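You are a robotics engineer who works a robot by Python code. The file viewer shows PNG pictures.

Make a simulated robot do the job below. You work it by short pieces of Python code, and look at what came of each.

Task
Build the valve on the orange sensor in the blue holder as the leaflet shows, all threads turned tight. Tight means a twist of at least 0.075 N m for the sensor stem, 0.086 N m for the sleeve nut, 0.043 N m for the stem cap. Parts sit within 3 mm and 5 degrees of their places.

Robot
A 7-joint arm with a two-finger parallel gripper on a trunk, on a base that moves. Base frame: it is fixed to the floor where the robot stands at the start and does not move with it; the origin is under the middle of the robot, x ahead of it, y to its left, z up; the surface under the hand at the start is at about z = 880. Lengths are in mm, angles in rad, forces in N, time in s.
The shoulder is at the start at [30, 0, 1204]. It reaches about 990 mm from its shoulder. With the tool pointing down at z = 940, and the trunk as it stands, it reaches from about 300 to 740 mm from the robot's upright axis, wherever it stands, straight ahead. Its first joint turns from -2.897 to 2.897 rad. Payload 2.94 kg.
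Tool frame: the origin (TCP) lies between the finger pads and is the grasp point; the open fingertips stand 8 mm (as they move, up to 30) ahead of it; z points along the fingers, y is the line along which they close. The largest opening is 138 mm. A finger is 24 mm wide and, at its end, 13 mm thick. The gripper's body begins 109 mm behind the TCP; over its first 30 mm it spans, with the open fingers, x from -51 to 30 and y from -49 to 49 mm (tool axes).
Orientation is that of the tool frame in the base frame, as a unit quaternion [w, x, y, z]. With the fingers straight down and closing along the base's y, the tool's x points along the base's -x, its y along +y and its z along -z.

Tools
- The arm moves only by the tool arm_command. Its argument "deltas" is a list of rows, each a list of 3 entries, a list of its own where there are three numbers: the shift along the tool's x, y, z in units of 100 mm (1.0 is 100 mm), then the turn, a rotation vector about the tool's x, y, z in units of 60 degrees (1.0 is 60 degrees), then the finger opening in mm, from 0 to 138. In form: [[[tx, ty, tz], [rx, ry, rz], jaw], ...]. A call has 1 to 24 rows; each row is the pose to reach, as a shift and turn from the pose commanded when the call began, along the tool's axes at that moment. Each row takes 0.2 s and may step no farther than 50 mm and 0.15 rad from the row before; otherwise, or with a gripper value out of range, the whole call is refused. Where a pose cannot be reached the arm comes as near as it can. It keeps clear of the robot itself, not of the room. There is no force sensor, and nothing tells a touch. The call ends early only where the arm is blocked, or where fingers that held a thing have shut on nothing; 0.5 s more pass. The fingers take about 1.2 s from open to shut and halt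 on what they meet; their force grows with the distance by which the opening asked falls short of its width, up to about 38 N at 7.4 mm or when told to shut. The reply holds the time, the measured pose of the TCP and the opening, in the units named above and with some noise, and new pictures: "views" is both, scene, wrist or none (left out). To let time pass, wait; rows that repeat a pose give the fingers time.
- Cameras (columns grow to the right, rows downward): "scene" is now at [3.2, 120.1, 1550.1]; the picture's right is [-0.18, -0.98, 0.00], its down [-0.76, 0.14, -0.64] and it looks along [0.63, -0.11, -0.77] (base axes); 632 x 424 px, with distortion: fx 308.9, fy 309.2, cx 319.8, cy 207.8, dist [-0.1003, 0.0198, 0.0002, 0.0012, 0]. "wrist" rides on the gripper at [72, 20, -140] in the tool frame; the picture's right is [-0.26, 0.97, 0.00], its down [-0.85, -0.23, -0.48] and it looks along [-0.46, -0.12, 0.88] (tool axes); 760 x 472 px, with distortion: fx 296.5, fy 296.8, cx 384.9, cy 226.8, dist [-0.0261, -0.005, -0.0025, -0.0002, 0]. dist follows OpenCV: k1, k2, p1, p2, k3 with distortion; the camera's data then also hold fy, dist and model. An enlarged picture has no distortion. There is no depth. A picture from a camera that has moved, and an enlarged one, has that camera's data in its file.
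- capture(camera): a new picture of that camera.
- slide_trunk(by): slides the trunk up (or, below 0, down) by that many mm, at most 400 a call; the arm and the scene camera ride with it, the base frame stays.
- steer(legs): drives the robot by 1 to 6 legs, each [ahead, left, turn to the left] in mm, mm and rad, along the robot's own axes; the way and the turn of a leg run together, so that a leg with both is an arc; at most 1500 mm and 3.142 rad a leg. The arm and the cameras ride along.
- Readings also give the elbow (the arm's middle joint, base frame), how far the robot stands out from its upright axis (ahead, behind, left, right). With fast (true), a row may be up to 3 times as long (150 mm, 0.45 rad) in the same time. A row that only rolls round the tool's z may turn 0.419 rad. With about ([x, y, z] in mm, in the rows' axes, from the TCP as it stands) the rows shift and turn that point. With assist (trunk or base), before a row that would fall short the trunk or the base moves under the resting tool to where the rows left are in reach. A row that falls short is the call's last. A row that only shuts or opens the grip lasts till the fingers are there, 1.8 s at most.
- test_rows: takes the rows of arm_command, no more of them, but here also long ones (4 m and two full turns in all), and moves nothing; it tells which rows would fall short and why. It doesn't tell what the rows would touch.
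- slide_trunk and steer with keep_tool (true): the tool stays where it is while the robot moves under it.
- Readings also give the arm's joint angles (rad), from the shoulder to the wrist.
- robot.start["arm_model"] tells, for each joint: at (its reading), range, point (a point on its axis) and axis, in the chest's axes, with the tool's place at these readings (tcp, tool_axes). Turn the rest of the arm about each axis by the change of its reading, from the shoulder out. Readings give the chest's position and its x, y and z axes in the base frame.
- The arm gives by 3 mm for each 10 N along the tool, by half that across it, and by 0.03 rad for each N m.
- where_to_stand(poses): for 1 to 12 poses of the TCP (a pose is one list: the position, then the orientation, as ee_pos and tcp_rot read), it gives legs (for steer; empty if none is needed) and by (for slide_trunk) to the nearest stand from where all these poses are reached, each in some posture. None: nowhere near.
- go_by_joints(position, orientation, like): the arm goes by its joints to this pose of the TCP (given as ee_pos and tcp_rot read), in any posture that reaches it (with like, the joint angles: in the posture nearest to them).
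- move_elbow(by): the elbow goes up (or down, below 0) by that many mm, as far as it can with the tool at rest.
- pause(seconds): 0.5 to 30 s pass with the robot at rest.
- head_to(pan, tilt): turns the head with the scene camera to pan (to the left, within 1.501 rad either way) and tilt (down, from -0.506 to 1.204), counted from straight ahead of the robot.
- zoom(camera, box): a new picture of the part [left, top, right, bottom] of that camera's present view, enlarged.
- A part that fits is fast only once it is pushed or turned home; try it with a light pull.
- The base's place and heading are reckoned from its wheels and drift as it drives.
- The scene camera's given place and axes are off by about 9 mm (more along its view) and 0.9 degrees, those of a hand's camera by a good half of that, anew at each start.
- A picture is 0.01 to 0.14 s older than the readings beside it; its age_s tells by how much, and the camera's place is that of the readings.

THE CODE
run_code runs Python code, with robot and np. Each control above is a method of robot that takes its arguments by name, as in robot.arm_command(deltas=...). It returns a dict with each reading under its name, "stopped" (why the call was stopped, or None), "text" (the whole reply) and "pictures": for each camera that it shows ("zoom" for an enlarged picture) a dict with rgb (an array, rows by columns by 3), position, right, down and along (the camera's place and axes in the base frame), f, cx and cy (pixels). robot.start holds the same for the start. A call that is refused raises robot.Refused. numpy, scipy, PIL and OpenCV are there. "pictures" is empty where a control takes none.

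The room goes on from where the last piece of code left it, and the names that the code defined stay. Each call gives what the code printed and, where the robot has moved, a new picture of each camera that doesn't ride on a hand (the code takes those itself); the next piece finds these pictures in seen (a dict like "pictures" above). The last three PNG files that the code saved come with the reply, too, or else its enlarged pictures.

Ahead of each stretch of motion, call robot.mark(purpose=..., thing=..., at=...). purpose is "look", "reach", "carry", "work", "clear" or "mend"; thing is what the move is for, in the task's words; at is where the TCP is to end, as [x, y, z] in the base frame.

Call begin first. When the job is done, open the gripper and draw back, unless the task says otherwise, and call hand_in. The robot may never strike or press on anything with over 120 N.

Request:
begin()

```text
The code runs in /workdir/runs/start0.
time_s: 0.0
ee_pos: [391.4, -113.3, 1233.1]
tcp_rot: [0.0, 0.0, 1.0, -0.001]
opening: 138.2
joint angles: [-0.696, -0.014, -0.99, 1.843, -0.012, 1.307, -0.291]
elbow: [58.6, -13.8, 1565.0]
trunk travel left (down, up): [-424.0, 30.0]
robot x, y, heading: [-1.6, -3.0, 0.004]
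stands out: [442.0, 283.0, 283.0, 283.0]
chest position: [-0.1, -0.3, 1203.5]
chest axes: [[1.0, 0.0, 0.0], [0.0, 1.0, 0.0], [0.0, 0.0, 1.0]]
head pan, tilt: [-0.178, 0.883]
at 0 s; pictures: scene
```

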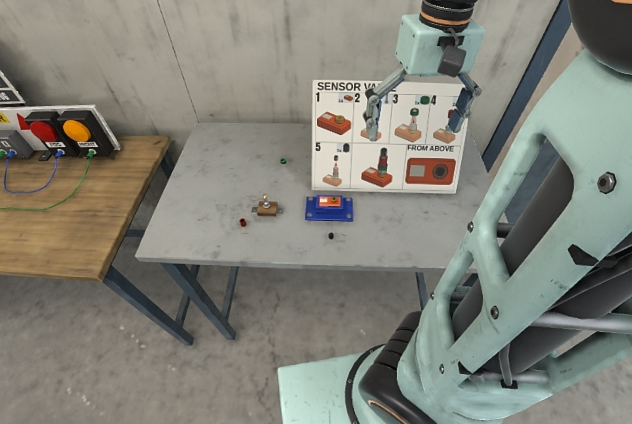

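```python
from PIL import Image
import json
print({k:(v if k not in('pictures',) else None) for k,v in robot.start.items()})
def save(p,name): Image.fromarray(p['rgb']).save(name)
z=robot.zoom(camera='scene',box=[305,70,475,200]); save(z['pictures']['zoom'],'a.png')
print({k:v for k,v in z['pictures']['zoom'].items() if k!='rgb'}, z['pictures']['zoom']['rgb'].shape)
z2=robot.zoom(camera='scene',box=[225,145,375,250]); save(z2['pictures']['zoom'],'b.png')
w=robot.capture(camera='wrist'); save(w['pictures']['wrist'],'c.png')
print({k:v for k,v in w['pictures']['wrist'].items() if k!='rgb'})
```

```text
{'stopped': None, 'text': 'time_s: 0.0\nee_pos: [391.4, -113.3, 1233.1]\ntcp_rot: [0.0, 0.0, 1.0, -0.001]\nopening: 138.2\njoint angles: [-0.696, -0.014, -0.99, 1.843, -0.012, 1.307, -0.291]\nelbow: [58.6, -13.8, 1565.0]\ntrunk travel left (down, up): [-424.0, 30.0]\nrobot x, y, heading: [-1.6, -3.0, 0.004]\nstands out: [442.0, 283.0, 283.0, 283.0]\nchest position: [-0.1, -0.3, 1203.5]\nchest axes: [[1.0, 0.0, 0.0], [0.0, 1.0, 0.0], [0.0, 0.0, 1.0]]\nhead pan, tilt: [-0.178, 0.883]', 'time_s': 0.0, 'ee_pos': [391.4, -113.3, 1233.1], 'tcp_rot': [0.0, 0.0, 1.0, -0.001], 'opening': 138.2, 'joint angles': [-0.696, -0.014, -0.99, 1.843, -0.012, 1.307, -0.291], 'elbow': [58.6, -13.8, 1565.0], 'trunk travel left (down, up)': [-424.0, 30.0], 'robot x, y, heading': [-1.6, -3.0, 0.004], 'stands out': [442.0, 283.0, 283.0, 283.0], 'chest position': [-0.1, -0.3, 1203.5], 'chest axes': [[1.0, 0.0, 0.0], [0.0, 1.0, 0.0], [0.0, 0.0, 1.0]], 'head pan, tilt': [-0.178, 0.883], 'pictures': None, 'arm_model': {'at': [-0.69621, -0.01326, -0.98995, 1.84254, -0.01134, 1.30638, -0.2906], 'range': [[-2.86234, 2.86234], [-1.46608, 2.05949], [-2.56563, 2.56563], [0.03491, 2.56563], [-2.86234, 2.86234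], [-2.00713, 2.00713], [-3.00197, 3.00197]], 'point': [[30.0, 0.0, -140.0], [30.0, 0.0, 0.0], [28.9, -0.9, 108.0], [59.1, -13.0, 360.2], [171.1, -46.9, 363.9], [391.2, -112.7, 301.7], [391.2, -112.7, 231.7]], 'axis': [[0.0, 0.0, -1.0], [-0.6413, 0.7673, 0.0], [-0.0102, -0.0085, 0.9999], [0.2894, 0.9571, 0.0111], [0.9248, -0.2766, -0.2614], [0.2866, 0.9581, 0.0001], [-0.0001, 0.0001, -1.0]], 'slides': [False, False, False, False, False, False, False], 'tcp': [391.2, -112.7, 29.7], 'tool_axes': [[-1.0, 0.0, 0.0001], [0.0, 1.0, 0.0001], [-0.0001, 0.0001, -1.0]]}}
{'position': array([   3.2,  120.1, 1550.1]), 'right': array([-0.1764, -0.9843,  0.    ]), 'down': array([-0.7602,  0.1363, -0.6352]), 'along': array([ 0.6253, -0.1121, -0.7723]), 'f': 955.8, 'cx': 88.7, 'cy': 445.3, 'age_s': 0.091} (421, 632, 3)
{'position': array([ 318. ,  -93.6, 1372.9]), 'right': array([ 0.2617,  0.9652, -0.0014]), 'down': array([ 0.8492, -0.2296,  0.4756]), 'along': array([ 0.4586, -0.1257, -0.8797]), 'f': 296.5, 'cx': 384.9, 'cy': 226.8, 'fy': 296.8, 'dist': array([-0.0261, -0.005 , -0.0025, -0.0002,  0.    ]), 'model': 'radial', 'age_s': 0.121}
at 0 s; pictures: a.png, b.png, c.png
```

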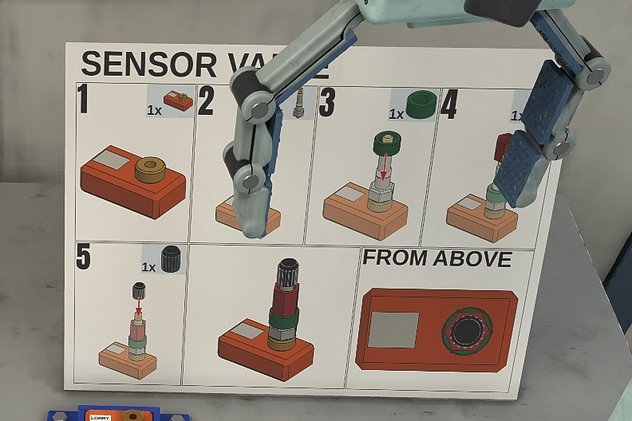

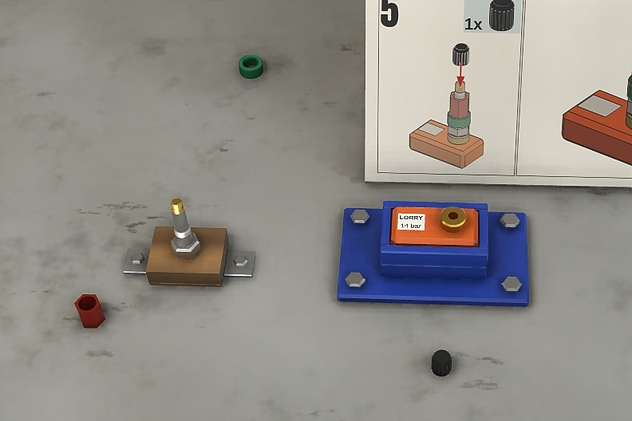

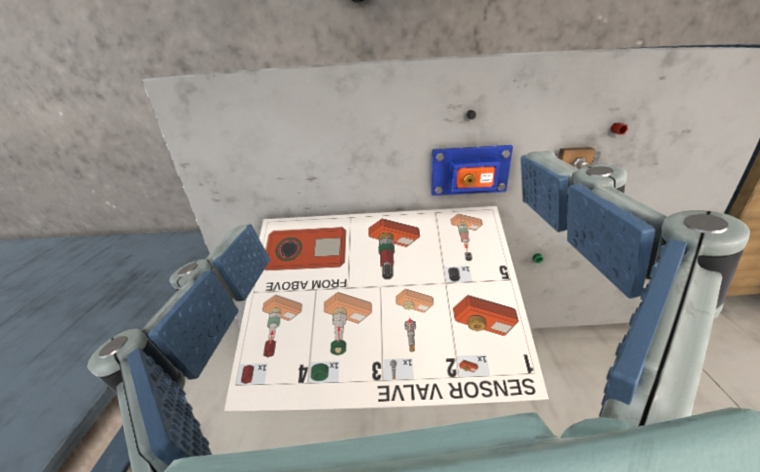

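```python
def zoom(cam,box):
    return robot.zoom(camera=cam,box=[int(b) for b in box])['pictures']['zoom']
z=zoom('wrist',[230,280,400,390]); Image.fromarray(z['rgb'][::-1,::-1]).save('a.png')
z=zoom('wrist',[370,280,540,390]); Image.fromarray(z['rgb'][::-1,::-1]).save('b.png')
z=zoom('wrist',[350,200,510,300]); Image.fromarray(z['rgb'][::-1,::-1]).save('c.png')
```

```text
at 0 s; pictures: a.png, b.png, c.png
```

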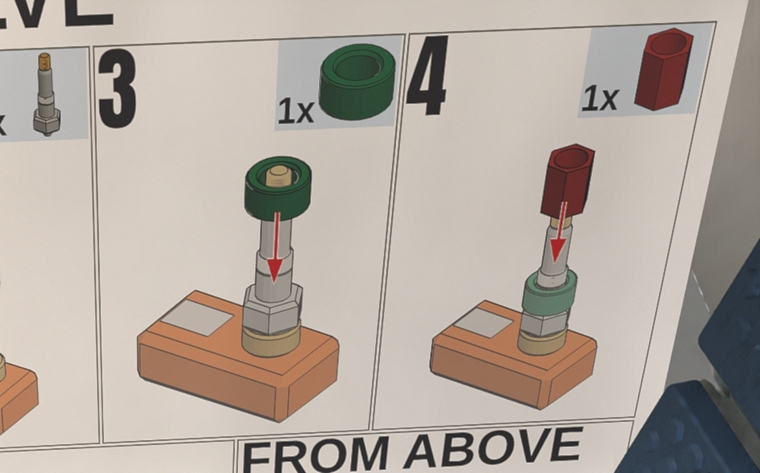

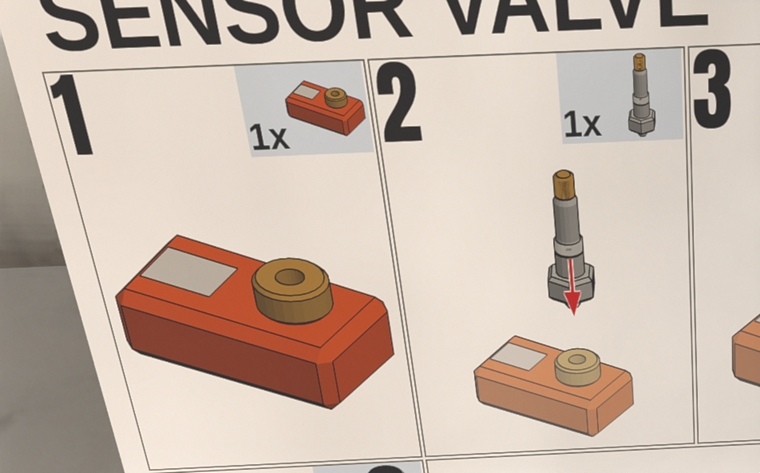

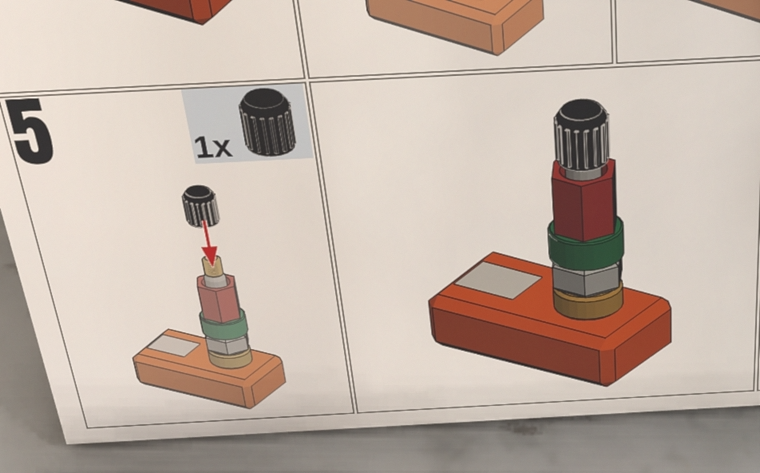

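```python
S={}
S['stem']=zoom('scene',[236,185,296,225]); 
S['sensor']=zoom('scene',[298,187,360,228]);
S['nut']=zoom('scene',[220,207,265,237]);
S['cap']=zoom('scene',[309,221,354,251]);
S['ring']=zoom('scene',[260,146,305,176]);
save(S['stem'],'a.png'); save(S['sensor'],'b.png')
print([S[k]['rgb'].shape for k in S])
Image.fromarray(np.vstack([S[k]['rgb'] for k in ('nut','cap','ring')])).save('c.png')
```

```text
[(421, 632, 3), (421, 632, 3), (421, 632, 3), (421, 632, 3), (421, 632, 3)]
at 0 s; pictures: a.png, b.png, c.png
```

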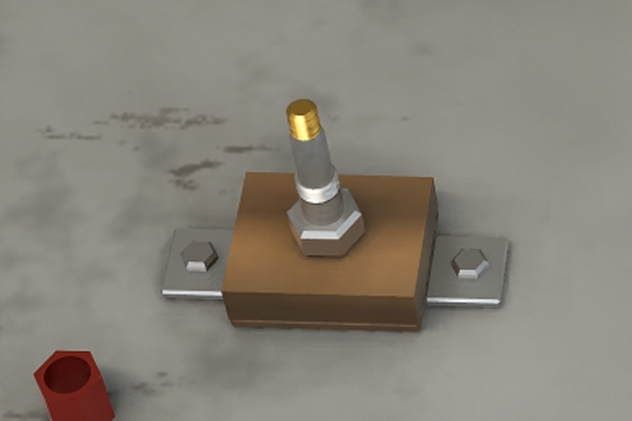

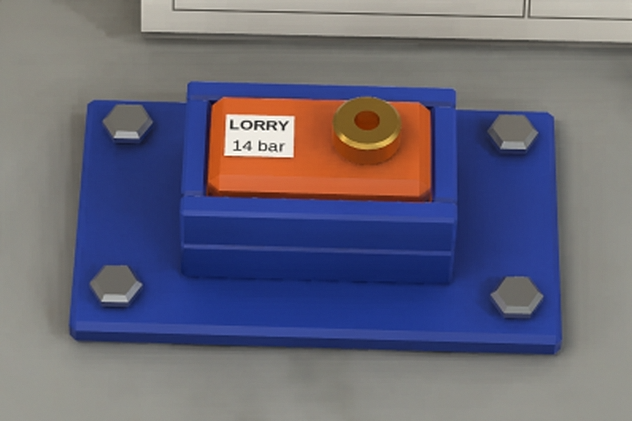

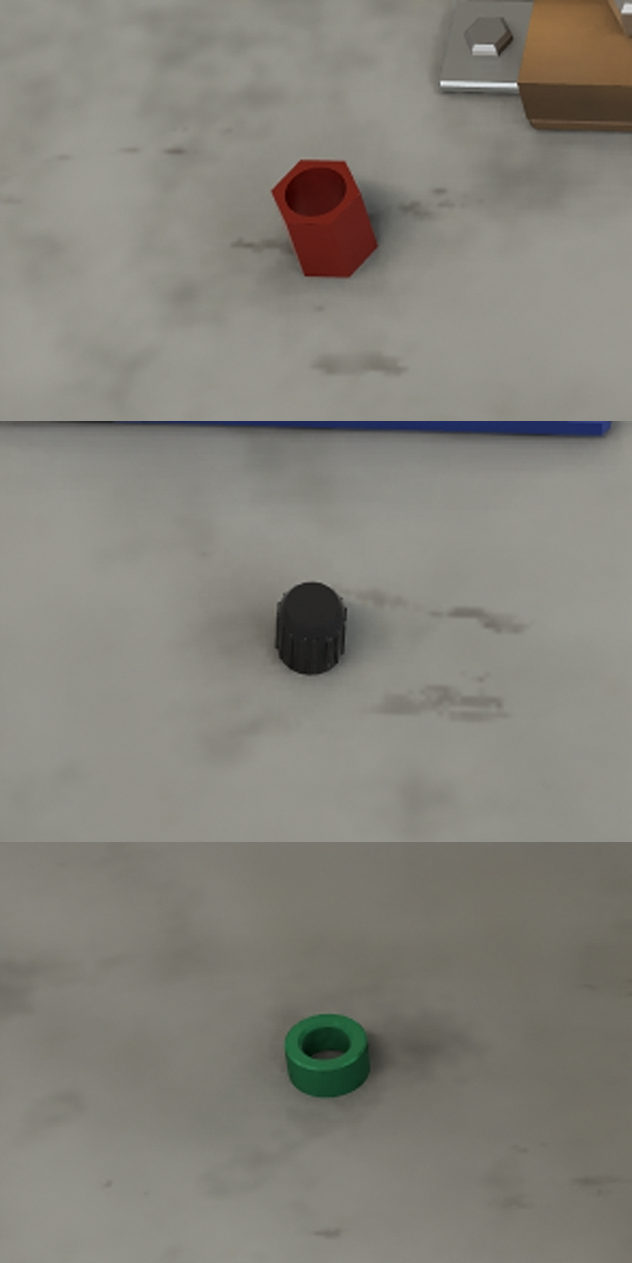

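```python
W={}
W['sensor']=zoom('wrist',[410,132,534,209])
W['cap']=zoom('wrist',[425,90,549,167])
W['nut']=zoom('wrist',[540,105,664,182])
W['ring']=zoom('wrist',[480,220,604,297])
save(W['sensor'],'a.png');save(W['nut'],'b.png')
Image.fromarray(np.vstack([W[k]['rgb'] for k in ('cap','ring')])).save('c.png')
for d in (S,W):
  for k in d: print(k,{kk:v for kk,v in d[k].items() if kk!='rgb'}, d[k]['rgb'].shape)
```

```text
stem {'position': array([   3.2,  120.1, 1550.1]), 'right': array([-0.1764, -0.9843,  0.    ]), 'down': array([-0.7602,  0.1363, -0.6352]), 'along': array([ 0.6253, -0.1121, -0.7723]), 'f': 3214.9, 'cx': 879.6, 'cy': 239.9, 'age_s': 0.091} (421, 632, 3)
sensor {'position': array([   3.2,  120.1, 1550.1]), 'right': array([-0.1764, -0.9843,  0.    ]), 'down': array([-0.7602,  0.1363, -0.6352]), 'along': array([ 0.6253, -0.1121, -0.7723]), 'f': 3142.1, 'cx': 222.0, 'cy': 213.4, 'age_s': 0.091} (421, 632, 3)
nut {'position': array([   3.2,  120.1, 1550.1]), 'right': array([-0.1764, -0.9843,  0.    ]), 'down': array([-0.7602,  0.1363, -0.6352]), 'along': array([ 0.6253, -0.1121, -0.7723]), 'f': 4208.5, 'cx': 1378.8, 'cy': 15.2, 'age_s': 0.091} (421, 632, 3)
cap {'position': array([   3.2,  120.1, 1550.1]), 'right': array([-0.1764, -0.9843,  0.    ]), 'down': array([-0.7602,  0.1363, -0.6352]), 'along': array([ 0.6253, -0.1121, -0.7723]), 'f': 4208.5, 'cx': 156.3, 'cy': -174.4, 'age_s': 0.091} (421, 632, 3)
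ring {'position': array([   3.2,  120.1, 1550.1]), 'right': array([-0.1764, -0.9843,  0.    ]), 'down': array([-0.7602,  0.1363, -0.6352]), 'along': array([ 0.6253, -0.1121, -0.7723]), 'f': 4208.5, 'cx': 827.9, 'cy': 850.9, 'age_s': 0.091} (421, 632, 3)
sensor {'position': array([ 318. ,  -93.6, 1372.9]), 'right': array([ 0.2617,  0.9652, -0.0014]), 'down': array([ 0.8492, -0.2296,  0.4756]), 'along': array([ 0.4586, -0.1257, -0.8797]), 'f': 1797.7, 'cx': -152.1, 'cy': 578.7, 'age_s': 0.121} (473, 760, 3)
cap {'position': array([ 318. ,  -93.6, 1372.9]), 'right': array([ 0.2617,  0.9652, -0.0014]), 'down': array([ 0.8492, -0.2296,  0.4756]), 'along': array([ 0.4586, -0.1257, -0.8797]), 'f': 1785.1, 'cx': -241.5, 'cy': 831.4, 'age_s': 0.121} (473, 760, 3)
nut {'position': array([ 318. ,  -93.6, 1372.9]), 'right': array([ 0.2617,  0.9652, -0.0014]), 'down': array([ 0.8492, -0.2296,  0.4756]), 'along': array([ 0.4586, -0.1257, -0.8797]), 'f': 1698.5, 'cx': -895.3, 'cy': 722.9, 'age_s': 0.121} (473, 760, 3)
ring {'position': array([ 318. ,  -93.6, 1372.9]), 'right': array([ 0.2617,  0.9652, -0.0014]), 'down': array([ 0.8492, -0.2296,  0.4756]), 'along': array([ 0.4586, -0.1257, -0.8797]), 'f': 1758.0, 'cx': -565.8, 'cy': 42.8, 'age_s': 0.121} (473, 760, 3)
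at 0 s; pictures: a.png, b.png, c.png
```

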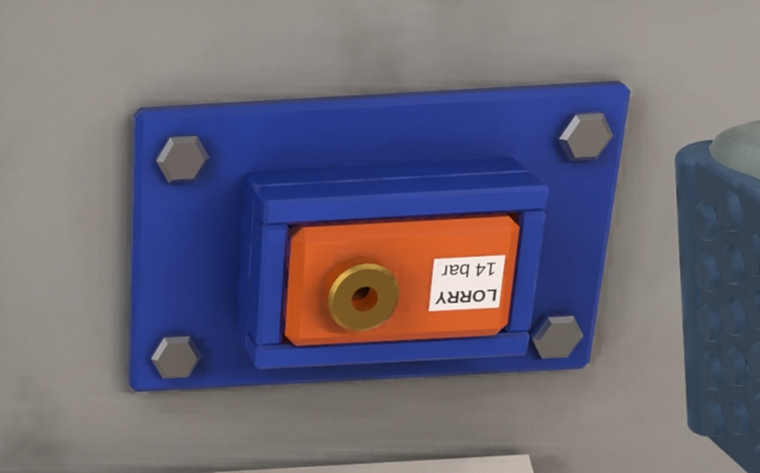

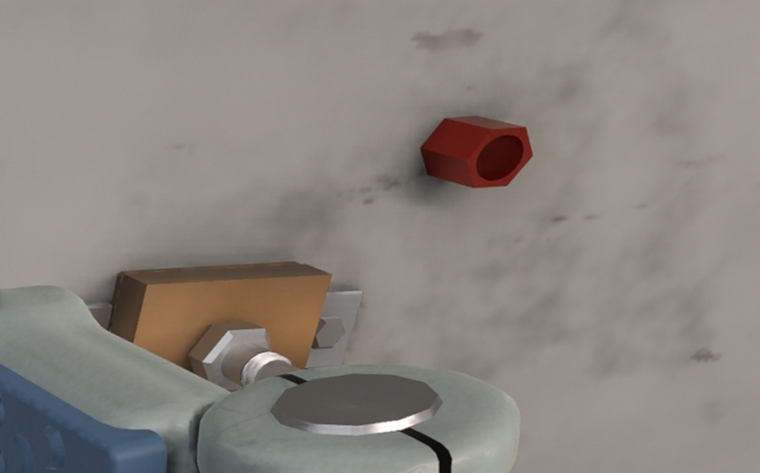

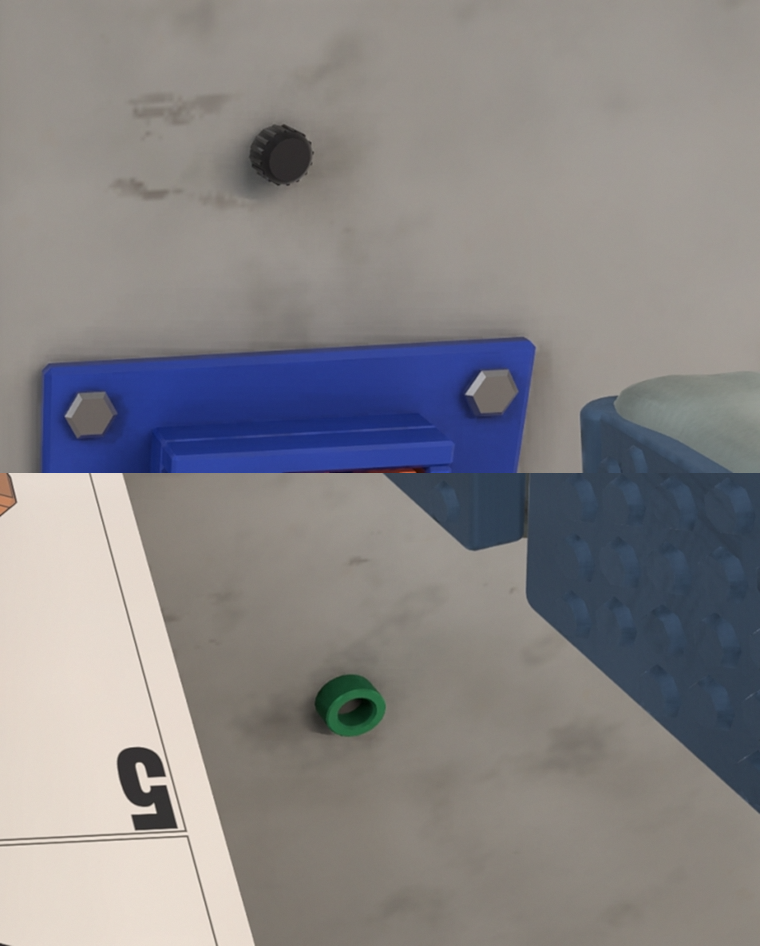

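```python
import cv2
from scipy.spatial.transform import Rotation as Rot
np.set_printoptions(precision=3,suppress=True,linewidth=150)
def ray(p,u,v):
    if 'dist' in p:
        K=np.array([[p['f'],0,p['cx']],[0,p.get('fy',p['f']),p['cy']],[0,0,1]])
        x,y=cv2.undistortPoints(np.array([[[u,v]]],float),K,np.array(p['dist']))[0,0]
    else:
        x=(u-p['cx'])/p['f']; y=(v-p['cy'])/p['f']
    d=x*p['right']+y*p['down']+p['along']
    return np.array(p['position'],float), d/np.linalg.norm(d)
def proj(p,X):
    d=np.atleast_2d(X)-p['position']
    z=d@p['along']
    return np.stack([p['cx']+p['f']*(d@p['right'])/z, p['cy']+p['f']*(d@p['down'])/z],-1)
def onz(p,u,v,z):
    o,d=ray(p,u,v); return o+d*(z-o[2])/d[2]
def tri(*obs):
    A=np.zeros((3,3));b=np.zeros(3);R=[]
    for p,u,v in obs:
        o,d=ray(p,u,v);M=np.eye(3)-np.outer(d,d);A+=M;b+=M@o;R.append((o,M))
    X=np.linalg.solve(A,b)
    return X,[round(float(np.linalg.norm(M@(X-o))),2) for o,M in R]
print('boss',tri((S['sensor'],367,121),(W['sensor'],364,298)))
for n,a,b in [('bolt far left',(127,120),(558,338)),('bolt far right',(513,130),(175,358)),('near left',(115,282),(587,136)),('near right',(517,294),(182,160))]:
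    print(n,tri((S['sensor'],*a),(W['sensor'],*b)))
print('nut top',tri((S['nut'],316,191),(W['nut'],500,157)))
print('cap top',tri((S['cap'],311,605-421),(W['cap'],287,160)))
print('ring top',tri((S['ring'],327,1041-842),(W['ring'],354,712-473)))
print('stain',tri((S['nut'],359,364),(W['nut'],447,39)))
print('stain2',tri((S['cap'],465,613-421),(W['cap'],125,186)))
print('block near left corner',tri((S['stem'],222,292),(W['nut'],332,274)))
print('block near right corner',tri((S['stem'],416,297),(W['nut'],147,284)))
for n,p,u,v in [('nut',S['nut'],335,245),('cap',S['cap'],311,225),('ring',S['ring'],329,228)]:
    print(n,onz(p,u,v,880))
```

```text
boss (array([494.62 ,  -8.959, 964.131]), [6.0, 6.0])
bolt far left (array([533.867,  45.504, 930.156]), [6.46, 6.46])
bolt far right (array([510.811, -52.489, 933.895]), [6.21, 6.21])
near left (array([481.454,  56.722, 930.465]), [6.38, 6.38])
near right (array([459.78 , -41.354, 932.459]), [6.0, 6.0])
nut top (array([488.149, 225.929, 934.375]), [6.22, 6.22])
cap top (array([412.315,  13.781, 932.409]), [6.14, 6.14])
ring top (array([698.949, 102.285, 927.114]), [7.65, 7.65])
stain (array([460.312, 221.69 , 917.904]), [6.28, 6.28])
stain2 (array([412.906, -18.575, 918.334]), [9.72, 9.72])
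block near left corner (array([508.795, 188.755, 932.157]), [6.18, 6.18])
block near right corner (array([498.448, 142.025, 933.023]), [6.1, 6.1])
nut [524.295 235.913 880.   ]
cap [443.185  11.167 880.   ]
ring [752.774 104.699 880.   ]
at 0 s; pictures: none, as the robot has not moved
```

```python
sc0=robot.start['pictures']['scene']; w0=w['pictures']['wrist']
for n,a,b in [('top left',(313,80),(549,399)),('bot left',(311.5,190),(497,206)),('bot right',(457,193.5),(263,220))]:
    print(n,tri((sc0,*a),(w0,*b)))
print(w['text'])
print(w.keys())
rs=[robot.capture(camera='wrist') for i in range(6)]
for r in rs: print({k:v for k,v in r.items() if k not in('text','pictures')}, r['pictures']['wrist']['position'], r['pictures']['wrist']['right'])
g=zoom('scene',[350,60,490,154]); save(g,'a.png')
```

```text
top left (array([ 719.76 ,    8.566, 1163.027]), [5.07, 5.07])
bot left (array([568.76 ,  37.195, 924.562]), [6.66, 6.66])
bot right (array([ 478.37 , -342.612,  943.195]), [1.52, 1.52])
taken
dict_keys(['stopped', 'text', 'taken', 'pictures'])
{'stopped': None, 'taken': ''} [ 318.   -93.6 1372.9] [ 0.262  0.965 -0.001]
{'stopped': None, 'taken': ''} [ 318.   -93.6 1372.9] [ 0.262  0.965 -0.001]
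{'stopped': None, 'taken': ''} [ 318.   -93.6 1372.9] [ 0.262  0.965 -0.001]
{'stopped': None, 'taken': ''} [ 318.   -93.6 1372.9] [ 0.262  0.965 -0.001]
{'stopped': None, 'taken': ''} [ 318.   -93.6 1372.9] [ 0.262  0.965 -0.001]
{'stopped': None, 'taken': ''} [ 318.   -93.6 1372.9] [ 0.262  0.965 -0.001]
at 0 s; pictures: a.png
```

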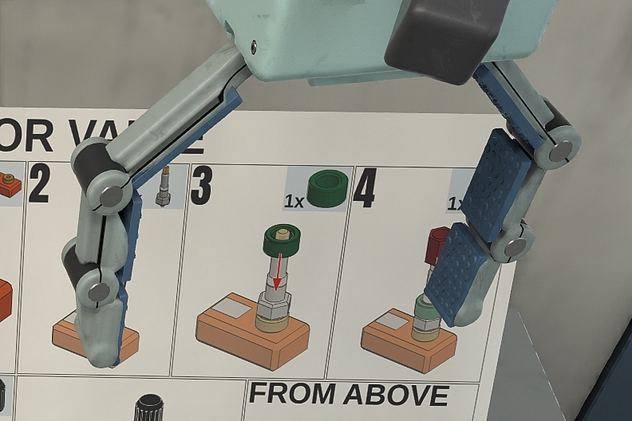

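```python
R0=np.array([[-1,0,0],[0,1,0],[0,0,-1.]])
def Rpsi(deg): return R0@Rot.from_euler('z',deg,degrees=True).as_matrix()
def q2R(q): return Rot.from_quat([q[1],q[2],q[3],q[0]]).as_matrix()
class C: pass
C.P=np.array([391.2,-113.1,1233.1]); C.psi=0.0; C.jaw=138.0
LOG=[]
def show(r):
    R=q2R(r['tcp_rot']); e=Rot.from_matrix(Rpsi(C.psi).T@R).as_rotvec()
    print('t',r['time_s'],'ee',r['ee_pos'],'cmd',C.P,'psi',round(C.psi,1),'rot err(tool)',np.round(e,4).tolist(),'open',r['opening'],'q',r['joint angles'],'stopped',r['stopped'])
def send(poses,views='none',quiet=False):
    # poses: list of (P,psi,jaw) absolute
    Rc=Rpsi(C.psi); rows=[]
    for P,psi,jaw in poses:
        rows.append([(Rc.T@(np.array(P,float)-C.P)/100).tolist(),[0,0,float((psi-C.psi)/60)],float(jaw)])
    r=robot.arm_command(deltas=rows,views=views) if views!='none' else robot.arm_command(deltas=rows)
    C.P=np.array(poses[-1][0],float);C.psi=float(poses[-1][1]);C.jaw=float(poses[-1][2])
    LOG.append((C.P.copy(),C.psi,C.jaw,{k:v for k,v in r.items() if k!='pictures'})); C.r=r
    if not quiet: show(r)
    if r['stopped']: print('STOPPED',r['text'])
    return r
def ease(n):
    if n<=2: return np.arange(1,n+1)/n
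    w=np.ones(n); w[0]=w[-1]=0.5
    return np.cumsum(w)/w.sum()
def line(P,psi=None,jaw=None,step=35,dpsi=8.3,frm=None):
    P0,s0,j0=frm if frm is not None else (C.P,C.psi,C.jaw)
    P0=np.array(P0,float);P=np.array(P,float); psi=s0 if psi is None else psi; jaw=j0 if jaw is None else jaw
    n=int(np.ceil(max(np.linalg.norm(P-P0)/step,abs(psi-s0)/dpsi,1e-6))); n=n+1 if n>=2 else n
    return [(P0+(P-P0)*t,s0+(psi-s0)*t,j0+(jaw-j0)*t) for t in ease(n)]
robot.mark(purpose='reach',thing='sensor stem',at=[545,170,935])
r=send(line([470,30,1110],-70,100),views='wrist')
print(r['text'])
w1=r['pictures']['wrist']; save(w1,'a.png'); print({k:v for k,v in w1.items() if k!='rgb'})
```

```text
t 2.6 ee [470.7, 31.2, 1110.3] cmd [ 470.   30. 1110.] psi -70.0 rot err(tool) [-0.0007, 0.0044, 0.0036] open 99.2 q [-0.661, 0.337, -0.707, 1.871, 0.251, 1.026, -1.368] stopped None
time_s: 2.6
ee_pos: [470.7, 31.2, 1110.3]
tcp_rot: [-0.002, -0.572, 0.82, -0.001]
opening: 99.2
joint angles: [-0.661, 0.337, -0.707, 1.871, 0.251, 1.026, -1.368]
elbow: [153.2, 67.9, 1533.0]
joints allow a turn about the tool's z of: [5.061, -1.745]
trunk travel left (down, up): [-424.0, 30.0]
robot x, y, heading: [-1.6, -3.0, 0.004]
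stands out: [542.0, 283.0, 283.0, 283.0]
chest position: [-0.2, -0.3, 1203.4]
chest axes: [[1.0, 0.0, 0.0001], [0.0, 1.0, 0.0], [-0.0001, 0.0, 1.0]]
head pan, tilt: [-0.178, 0.883]
{'position': array([ 427.1,  -30.2, 1249.8]), 'right': array([-0.816,  0.578, -0.002]), 'down': array([0.509, 0.72 , 0.472]), 'along': array([ 0.275,  0.384, -0.881]), 'f': 296.5, 'cx': 384.9, 'cy': 226.8, 'fy': 296.8, 'dist': array([-0.026, -0.005, -0.003, -0.   ,  0.   ]), 'model': 'radial', 'age_s': 0.103}
at 3 s; pictures: scene, a.png
```

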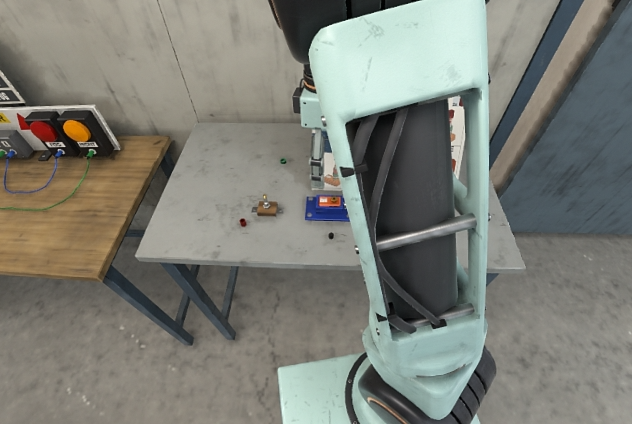

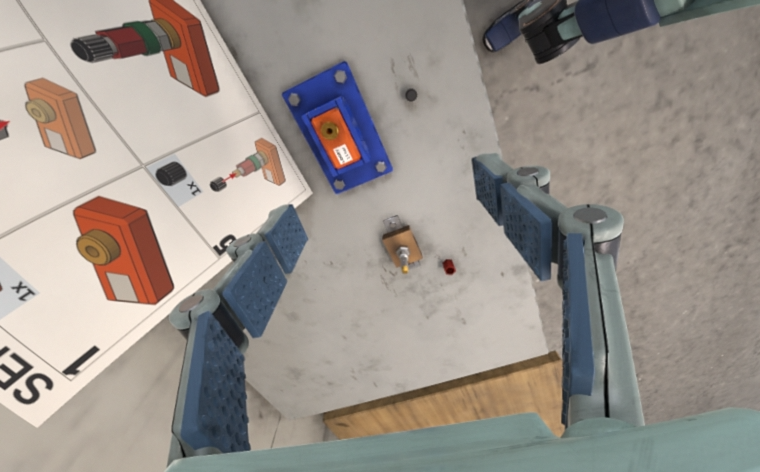

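```python
def zc(cam,u,v,wd=124):
    h=wd*472/760 if cam=='wrist' else wd*424/632
    return zoom(cam,[round(u-wd/2),round(v-h/2),round(u+wd/2),round(v+h/2)])
W1={}
W1['holder']=zc('wrist',345,127,230); W1['boss']=zc('wrist',332,133); W1['stem']=zc('wrist',415,247); W1['cap']=zc('wrist',410,85)
save(W1['holder'],'a.png'); save(W1['stem'],'b.png'); Image.fromarray(np.vstack([W1[k]['rgb'] for k in ('boss','cap')])).save('c.png')
print([W1[k]['rgb'].shape for k in W1])
```

```text
[(473, 760, 3), (473, 760, 3), (473, 760, 3), (473, 760, 3)]
at 3 s; pictures: a.png, b.png, c.png
```

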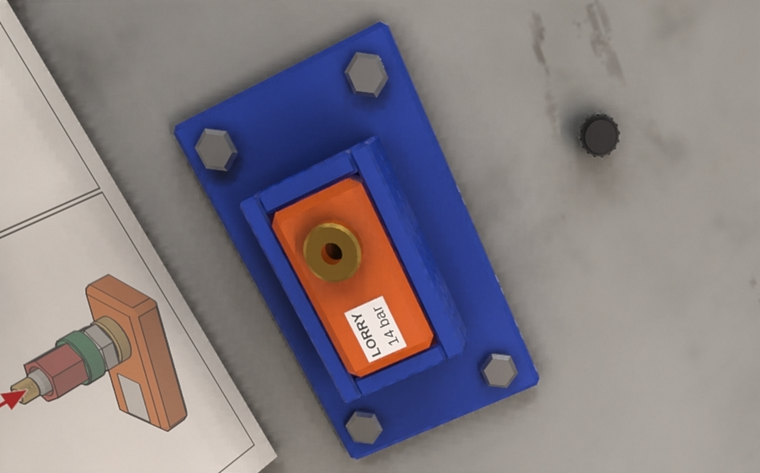

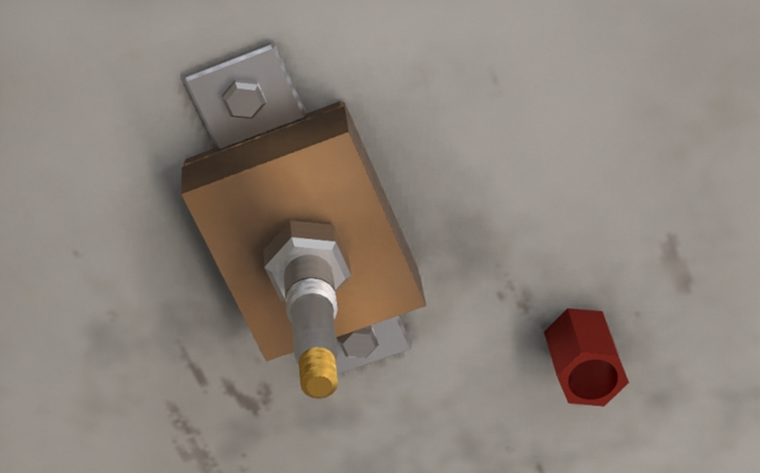

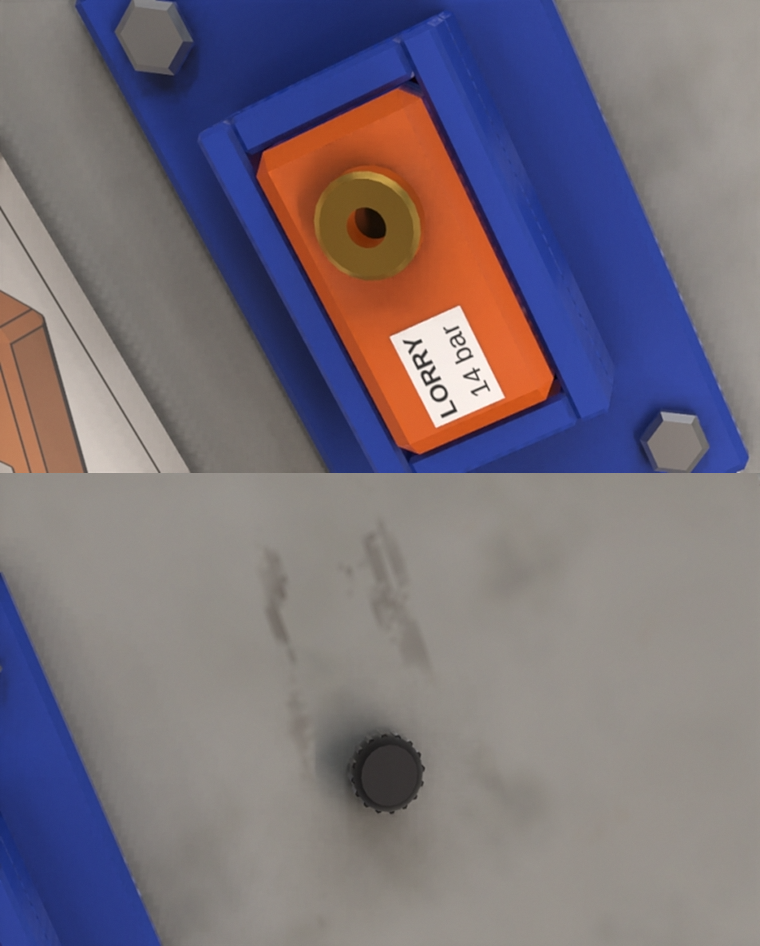

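```python
print('boss',tri((W1['boss'],367,227),(W['sensor'],364,298)))
for n,a,b in [('bolt far left',(364,429),(558,338)),('bolt far right',(214,150),(175,358)),('near left',(499,372),(587,136)),('near right',(366,74),(182,160))]:
    print(n,tri((W1['holder'],*a),(W['sensor'],*b)))
print('nut top',tri((W1['stem'],593,380),(W['nut'],500,157)))
print('cap top',tri((W1['cap'],390,775-473),(W['cap'],287,160)))
print('stain',tri((W1['stem'],677,263),(W['nut'],447,39)))
print('block near left corner',tri((W1['stem'],425,305),(W['nut'],332,274)))
print('block near right corner',tri((W1['stem'],349,132),(W['nut'],147,284)))
AM=robot.start['arm_model']
def FK(q,chest=None,axes=None):
    R=np.eye(3);t=np.zeros(3)
    for i in range(7):
        a=np.array(AM['axis'][i]);a=a/np.linalg.norm(a);p=np.array(AM['point'][i])
        Ri=Rot.from_rotvec(a*(q[i]-AM['at'][i])).as_matrix()
        t=t+R@(p-Ri@p);R=R@Ri
    P=R@np.array(AM['tcp'])+t; Rt=R@np.array(AM['tool_axes']).T
    if chest is not None:
        A=np.array(axes).T; P=A@P+chest; Rt=A@Rt
    return P,Rt
def fkr(r): return FK(r['joint angles'],r['chest position'],r['chest axes'])
for rr,pp in ((robot.start,w0),(r,w1)):
    P,Rt=fkr(rr); print('FK',P,rr['ee_pos'],Rot.from_matrix(Rt.T@q2R(rr['tcp_rot'])).as_rotvec()*1000)
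    Rc=np.stack([pp['right'],pp['down'],pp['along']],1)
    print('cam in FK tool',Rt.T@(pp['position']-P),'\n',np.round(Rt.T@Rc,4).tolist())
    Rm=q2R(rr['tcp_rot']);print('cam in read tool',Rm.T@(pp['position']-rr['ee_pos']),'\n',np.round(Rm.T@Rc,4).tolist())
```

```text
boss (array([500.513, -13.614, 947.376]), [5.01, 5.01])
bolt far left (array([543.731,  44.628, 904.244]), [5.03, 5.03])
bolt far right (array([517.486, -58.601, 917.34 ]), [5.02, 5.02])
near left (array([492.693,  60.018, 891.007]), [5.13, 5.13])
near right (array([466.038, -47.203, 910.301]), [5.04, 5.04])
nut top (array([509.69 , 270.483, 859.942]), [2.48, 2.48])
cap top (array([416.651,  11.844, 901.339]), [4.77, 4.77])
stain (array([474.44 , 257.613, 850.979]), [3.23, 3.23])
block near left corner (array([535.208, 228.628, 853.919]), [3.31, 3.31])
block near right corner (array([518.63 , 166.051, 868.779]), [4.08, 4.08])
FK [ 390.698 -113.18  1233.192] [391.4, -113.3, 1233.1] [ 2.276 -0.749  0.319]
cam in FK tool [  72.796   19.642 -139.648] 
 [[-0.262, -0.8488, -0.4592], [0.9651, -0.2297, -0.1261], [0.0015, -0.4763, 0.8793]]
cam in read tool [  73.4     19.42  -139.839] 
 [[-0.2617, -0.8492, -0.4586], [0.9652, -0.2306, -0.1239], [-0.0005, -0.4751, 0.8799]]
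FK [ 470.351   30.414 1109.109] [470.7, 31.2, 1110.3] [-0.02   1.604 -0.022]
cam in FK tool [  72.219   19.743 -140.476] 
 [[-0.2611, -0.8497, -0.458], [0.9653, -0.229, -0.1255], [0.0018, -0.4748, 0.88]]
cam in read tool [  73.296   19.803 -139.164] 
 [[-0.2611, -0.849, -0.4594], [0.9653, -0.229, -0.1256], [0.0014, -0.4762, 0.8793]]
at 3 s; pictures: none, as the robot has not moved
```

```python
import time
def tiles(cam,x0,y0,x1,y1,wd):
    h=wd*472/760 if cam=='wrist' else wd*424/632
    nx=max(1,int(np.ceil((x1-x0-wd)/(wd*0.85)))+1); ny=max(1,int(np.ceil((y1-y0-h)/(h*0.85)))+1)
    return [zoom(cam,[round(x),round(y),round(x+wd),round(y+h)]) for x in np.linspace(x0,x1-wd,nx) for y in np.linspace(y0,y1-h,ny)]
t0=time.time()
V={}
V['w0']=dict(raw=w0,tiles=list(W.values())+[z],r=robot.start)
V['w1']=dict(raw=w1,tiles=tiles('wrist',0,0,560,420,200)+list(W1.values()),r=r)
V['s0']=dict(raw=sc0,tiles=tiles('scene',135,115,345,275,110)+[g]+list(S.values()))
print(time.time()-t0,len(V['w1']['tiles']),len(V['s0']['tiles']))
print({k:v for k,v in V['s0']['tiles'][0].items() if k!='rgb'})
def norm(p,u,v):
    if 'dist' in p:
        K=np.array([[p['f'],0,p['cx']],[0,p.get('fy',p['f']),p['cy']],[0,0,1]])
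        return cv2.undistortPoints(np.array([[[u,v]]],float),K,np.array(p['dist']))[0,0]
    return np.array([(u-p['cx'])/p['f'],(v-p['cy'])/p['f']])
MAN={}
def add(name,view,p,u,v): MAN.setdefault(name,{})[view]=norm(p,u,v)
add('boss','w1',W1['boss'],367,227);add('boss','w0',W['sensor'],364,298);add('boss','s0',S['sensor'],367,121)
for n,a,b,c in [('bfl',(364,429),(558,338),(127,120)),('bfr',(214,150),(175,358),(513,130)),('bnl',(499,372),(587,136),(115,282)),('bnr',(366,74),(182,160),(517,294))]:
    add(n,'w1',W1['holder'],*a);add(n,'w0',W['sensor'],*b);add(n,'s0',S['sensor'],*c)
add('nut','w1',W1['stem'],593,380);add('nut','w0',W['nut'],500,157);add('nut','s0',S['nut'],316,191)
add('cap','w1',W1['cap'],390,302);add('cap','w0',W['cap'],287,160);add('cap','s0',S['cap'],311,184)
add('ring','w0',W['ring'],354,239);add('ring','s0',S['ring'],327,199)
add('knl','w1',W1['stem'],425,305);add('knl','w0',W['nut'],332,274);add('knl','s0',S['stem'],222,292)
add('knr','w1',W1['stem'],349,132);add('knr','w0',W['nut'],147,284);add('knr','s0',S['stem'],416,297)
add('kfl','w1',W1['stem'],266,361);add('kfl','s0',S['stem'],246,172)
add('kfr','w1',W1['stem'],182,194);add('kfr','s0',S['stem'],433,177)
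add('stemtop','w1',W1['stem'],320,383);add('stemtop','s0',S['stem'],301,108)
from scipy.optimize import least_squares
def Rcam(p):
    M=np.stack([p['right'],p['down'],p['along']],1); U,_,Vt=np.linalg.svd(M); return U@Vt
# nominal hand-eye
TC0=np.array([72.4,19.7,-140.0]); 
M=np.array([[-0.2615,-0.8492,-0.4588],[0.9652,-0.2295,-0.1255],[0.001,-0.4756,0.8796]]);U,_,Vt=np.linalg.svd(M);RC0=U@Vt
def toolpose(v):
    rr=v['r'];P,Rt=fkr(rr);Rm=q2R(rr['tcp_rot']);Rk=Rcam(v['raw'])@RC0.T
    R=Rot.from_matrix([Rt,Rm,Rk]).mean(weights=[1,0.5,1]).as_matrix()
    Pk=v['raw']['position']-Rk@TC0
    return (P+np.array(rr['ee_pos'])+Pk)/3,R
def cams_from(x,names):
    tc=TC0+x[:3];Rc=RC0@Rot.from_rotvec(x[3:6]/1000).as_matrix();out={};tl={}
    for i,n in enumerate(names):
        d=x[6+6*i:12+6*i]
        if n[0]=='w':
            P,R=V[n]['tp'];R=Rot.from_rotvec(d[3:]/1000).as_matrix()@R;P=P+d[:3]
            out[n]=(P+R@tc,R@Rc);tl[n]=(P,R)
        else: out[n]=(V[n]['raw']['position']+d[:3],Rot.from_rotvec(d[3:]/1000).as_matrix()@Rcam(V[n]['raw']))
    return out,tl,(tc,Rc)
AUTO=[]  # (kind, {view:xy})
def BA(verbose=True,sp=0.4,sr=0.8):
    global CAM,TOOL,HE,PTS,ZT,RES,COV
    names=list(V)
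    for n in names:
        if n[0]=='w': V[n]['tp']=toolpose(V[n])
    man=[(k,o) for k,o in MAN.items() if len(o)>=2]
    tracks=[('man',o) for k,o in man]+AUTO
    N=len(tracks);O=np.zeros((N,len(names),2));Mk=np.zeros((N,len(names)))
    for i,(k,o) in enumerate(tracks):
        for n,xy in o.items(): O[i,names.index(n)]=xy;Mk[i,names.index(n)]=1
    tab=np.array([k=='table' for k,o in tracks]); sig=np.array([0.0005 if k=='man' else 0.0006 for k,o in tracks])
    def pts(x):
        cam,_,_=cams_from(x,names);Cs=np.array([cam[n][0] for n in names]);Rs=np.array([cam[n][1] for n in names])
        D=np.einsum('vij,nvj->nvi',Rs,np.concatenate([O,np.ones((N,len(names),1))],2));D/=np.linalg.norm(D,axis=2,keepdims=True)
        Mm=(np.eye(3)-D[...,None]*D[...,None,:]);w=Mk.copy()
        for it in range(2):
            Mw=Mm*w[...,None,None];A=Mw.sum(1);b=np.einsum('nvij,vj->ni',Mw,Cs)
            A[tab,2,2]+=1e4;b[tab,2]+=1e4*x[-1]
            X=np.linalg.solve(A+1e-9*np.eye(3),b[...,None])[...,0]
            w=Mk*(400/np.linalg.norm(X[:,None]-Cs,axis=2))**2
        L=np.einsum('vij,nvi->nvj',Rs,X[:,None]-Cs)
        return X,(L[...,:2]/L[...,2:]-O)*Mk[...,None]/sig[:,None,None]
    pr=[4,4,5,8,8,8]
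    for n in names: pr+=[sp]*3+[sr]*3 if n[0]=='w' else [10]*3+[15]*3
    pr=np.array(pr+[30.]);x0=np.zeros(len(pr));x0[-1]=880
    def f(x):
        X,E=pts(x);e=E[Mk>0];s=np.linalg.norm(e,axis=1,keepdims=True)+1e-9
        e=e*np.sqrt(np.log1p((s/1.5)**2))*1.5/s if AUTO else e
        return np.concatenate([e.ravel(),(x-x0)/pr])
    xi=x0.copy()
    for i,n in enumerate(names):
        if 'd' in V[n]: xi[6+6*i:12+6*i]=V[n]['d']
    if hasattr(C,'he'): xi[:6]=C.he; xi[-1]=ZT
    s=least_squares(f,xi,x_scale=pr,method='lm',max_nfev=40*len(xi))
    x=s.x;CAM,TOOL,HE=cams_from(x,names);X,E=pts(x);ZT=x[-1];C.he=x[:6]
    for i,n in enumerate(names): V[n]['d']=x[6+6*i:12+6*i]
    PTS={k:X[i] for i,(k,o) in enumerate(man)};RES=(X[len(man):],np.linalg.norm(E,axis=2).max(1)[len(man):])
    COV=np.linalg.inv(s.jac.T@s.jac);sd=np.sqrt(np.diag(COV))
    print('HE',x[:6],'sd',sd[:6],'ZT',round(ZT,2),round(sd[-1],2),'med res',np.median(np.linalg.norm(E[Mk>0],axis=1)).round(2),'N',N)
    if verbose:
        for n in names: print(n,V[n]['d'])
        for i,(k,o) in enumerate(man): print(k,X[i],np.linalg.norm(E[i],axis=1).max().round(1))
BA()
```

```text
15.53717851638794 20 15
{'position': array([   3.1,  120. , 1550. ]), 'right': array([-0.176, -0.984, -0.   ]), 'down': array([-0.76 ,  0.136, -0.635]), 'along': array([ 0.625, -0.112, -0.772]), 'f': 1645.5, 'cx': 1033.3, 'cy': 520.1, 'age_s': 0.106}
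HE [-5.41   0.168  2.764 -6.213 -1.016  3.846] sd [1.392 2.199 4.54  2.669 4.609 6.254] ZT 880.0 30.0 med res 0.49 N 13
w0 [ 0.026 -0.033 -0.046 -0.009 -0.106 -0.784]
w1 [-0.023  0.039  0.028 -0.063  0.026  0.741]
s0 [-1.808 -3.412 11.106  4.943 19.169  2.32 ]
boss [507.984 -10.076 940.362] 0.6
bfl [549.3    47.19  904.107] 0.8
bfr [527.297 -55.747 904.051] 0.4
bnl [495.095  58.984 903.845] 1.3
bnr [472.598 -43.922 904.572] 0.6
nut [501.661 235.469 910.037] 0.7
cap [422.07   14.033 906.779] 1.3
ring [721.28  106.156 900.952] 0.5
knl [523.057 196.556 907.53 ] 0.9
knr [512.097 147.825 908.546] 1.0
kfl [561.589 188.184 907.816] 0.1
kfr [550.852 139.752 908.178] 0.1
stemtop [536.528 167.867 957.516] 1.5
at 3 s; pictures: 052_zoom.png, 053_zoom.png, 054_zoom.png
```

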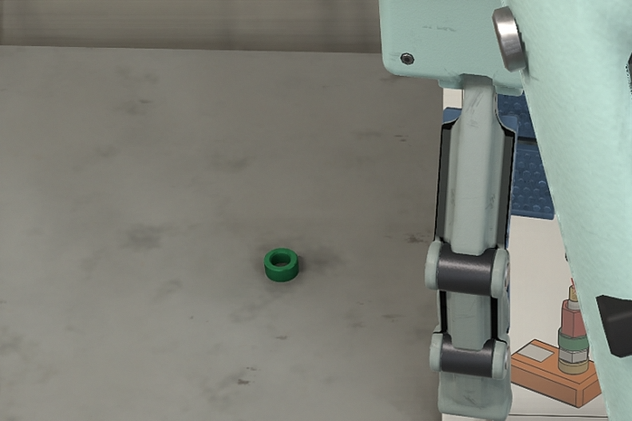

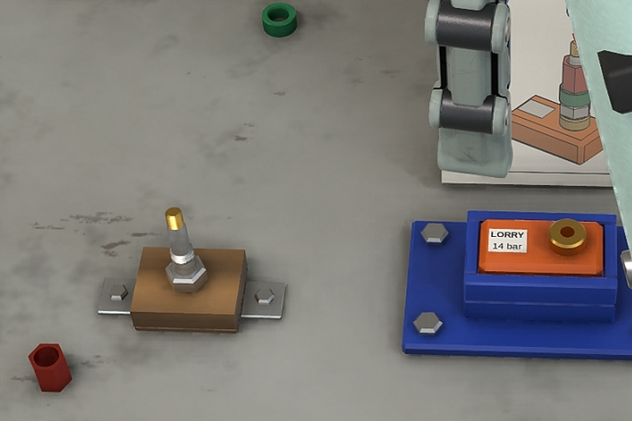

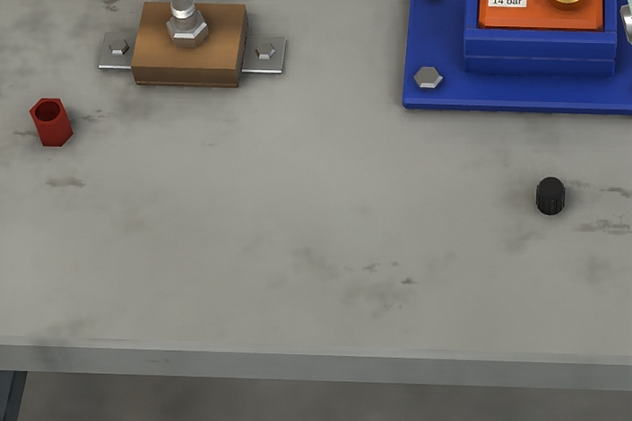

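```python
def cray(view,p,u,v):
    c,R=CAM[view];xy=norm(p,u,v);d=R@np.array([xy[0],xy[1],1]);return c,d/np.linalg.norm(d)
def conz(view,p,u,v,z):
    c,d=cray(view,p,u,v);return c+d*(z-c[2])/d[2]
def az(a,b): return np.degrees(np.arctan2(b[1]-a[1],b[0]-a[0]))
for pts,zz in (([(265,265),(292,237),(335,240),(351,274)],915),([(264,250),(291,221),(334,224)],908),([(572,309),(604,311)],890),([(545,333),(572,309)],890),([(558,377),(583,351),(616,354),(629,381),(605,406),(571,404)],910)):
    Q=[conz('w1',W1['stem'],*p,zz) for p in pts]
    print([(round(az(a,b)%60,1),round(np.linalg.norm(a-b),1)) for a,b in zip(Q,Q[1:])])
Q=[conz('s0',S['stem'],*p,908) for p in [(304,255),(345,256),(364,235)]];print([(round(az(a,b)%60,1),round(np.linalg.norm(a-b),1)) for a,b in zip(Q,Q[1:])])
def rows_of(poses):
    Rc=Rpsi(C.psi); return [[(Rc.T@(np.array(P,float)-C.P)/100).tolist(),[0,0,float((psi-C.psi)/60)],float(jaw)] for P,psi,jaw in poses]
print(robot.test_rows(deltas=rows_of([([537,168,1030],-165,45),([537,168,935],-165,45),([537,168,1000],-165,45),([508,-10,1000],-165,45),([508,-10,970],-165,45)]))['text'])
```

```text
[(np.float64(16.2), np.float64(9.3)), (np.float64(19.8), np.float64(9.5)), (np.float64(17.9), np.float64(9.7))]
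[(np.float64(17.0), np.float64(9.7)), (np.float64(19.8), np.float64(9.6))]
[(np.float64(20.2), np.float64(7.8))]
[(np.float64(14.8), np.float64(9.2))]
[(np.float64(20.2), np.float64(9.0)), (np.float64(18.2), np.float64(7.8)), (np.float64(21.2), np.float64(8.7)), (np.float64(21.1), np.float64(8.7)), (np.float64(20.3), np.float64(8.1))]
[(np.float64(18.1), np.float64(10.6)), (np.float64(18.6), np.float64(8.1))]
every row is in reach
at 3 s; pictures: scene
```

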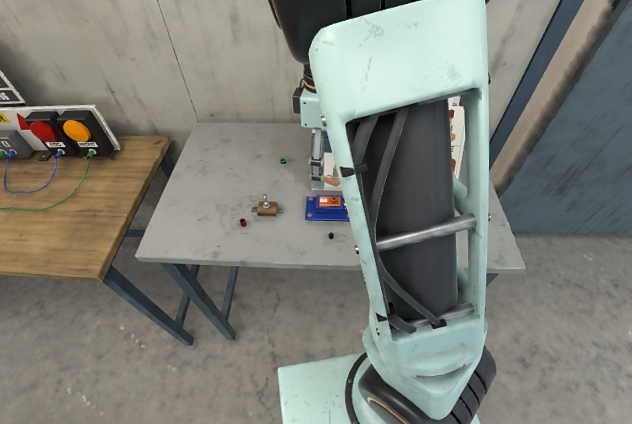

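```python
r=send(line([537,168,1015],-138.3,40),views='wrist')
w2=r['pictures']['wrist']; save(w2,'a.png')
V['w2']=dict(raw=w2,tiles=tiles('wrist',0,0,760,420,220),r=r)
def cproj(view,p,X):
    c,R=CAM[view];L=(np.atleast_2d(X)-c)@R;x=L[:,0]/L[:,2];y=L[:,1]/L[:,2]
    if 'dist' in p:
        k1,k2,p1,p2,k3=p['dist'];r2=x*x+y*y;s=1+k1*r2+k2*r2*r2
        x,y=x*s+2*p1*x*y+p2*(r2+2*x*x),y*s+p1*(r2+2*y*y)+2*p2*x*y
        bad=(r2>3.2)|(L[:,2]<0);x=np.where(bad,1e3,x)
    else: x=np.where(L[:,2]<0,1e3,x)
    return np.stack([p['cx']+p['f']*x,p['cy']+p.get('fy',p['f'])*y],-1)
def initcam(n):
    P,R=toolpose(V[n]);CAM[n]=(P+R@HE[0],R@HE[1]);TOOL[n]=(P,R)
initcam('w2')
def zat(n,X,wd=124):
    u,v=cproj(n,V[n]['raw'],X)[0];h=wd*472/760
    u=np.clip(u,wd/2,760-wd/2);v=np.clip(v,h/2+.5,472-h/2-.5)
    p=zc('wrist',u,v,wd);V[n]['tiles'].append(p);return p
W2={'stem':zat('w2',[537,168,925]),'holder':zat('w2',[508,10,920],180)}
save(W2['stem'],'b.png');save(W2['holder'],'c.png')
for k in ('stemtop','knl','knr','kfl','kfr'): print(k,cproj('w2',W2['stem'],PTS[k]))
for k in ('boss','bnl','bnr','bfl','bfr'): print(k,cproj('w2',W2['holder'],PTS[k]))
```

```text
t 5.1 ee [537.2, 167.4, 1015.7] cmd [ 537.  168. 1015.] psi -138.3 rot err(tool) [-0.0004, 0.0045, 0.0024] open 40.3 q [-0.548, 0.642, -0.316, 1.618, 0.232, 0.916, -2.262] stopped None
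stemtop [[384.062 323.548]]
knl [[357.056 413.417]]
knr [[617.125 176.27 ]]
kfl [[153.343 225.747]]
kfr [[410.343 -39.255]]
boss [[ 572.022 -254.743]]
bnl [[175.52  293.991]]
bnr [[ 745.099 -240.371]]
bfl [[-4.137 35.709]]
bfr [[ 585.872 -617.014]]
at 5 s; pictures: scene, a.png, b.png, c.png
```

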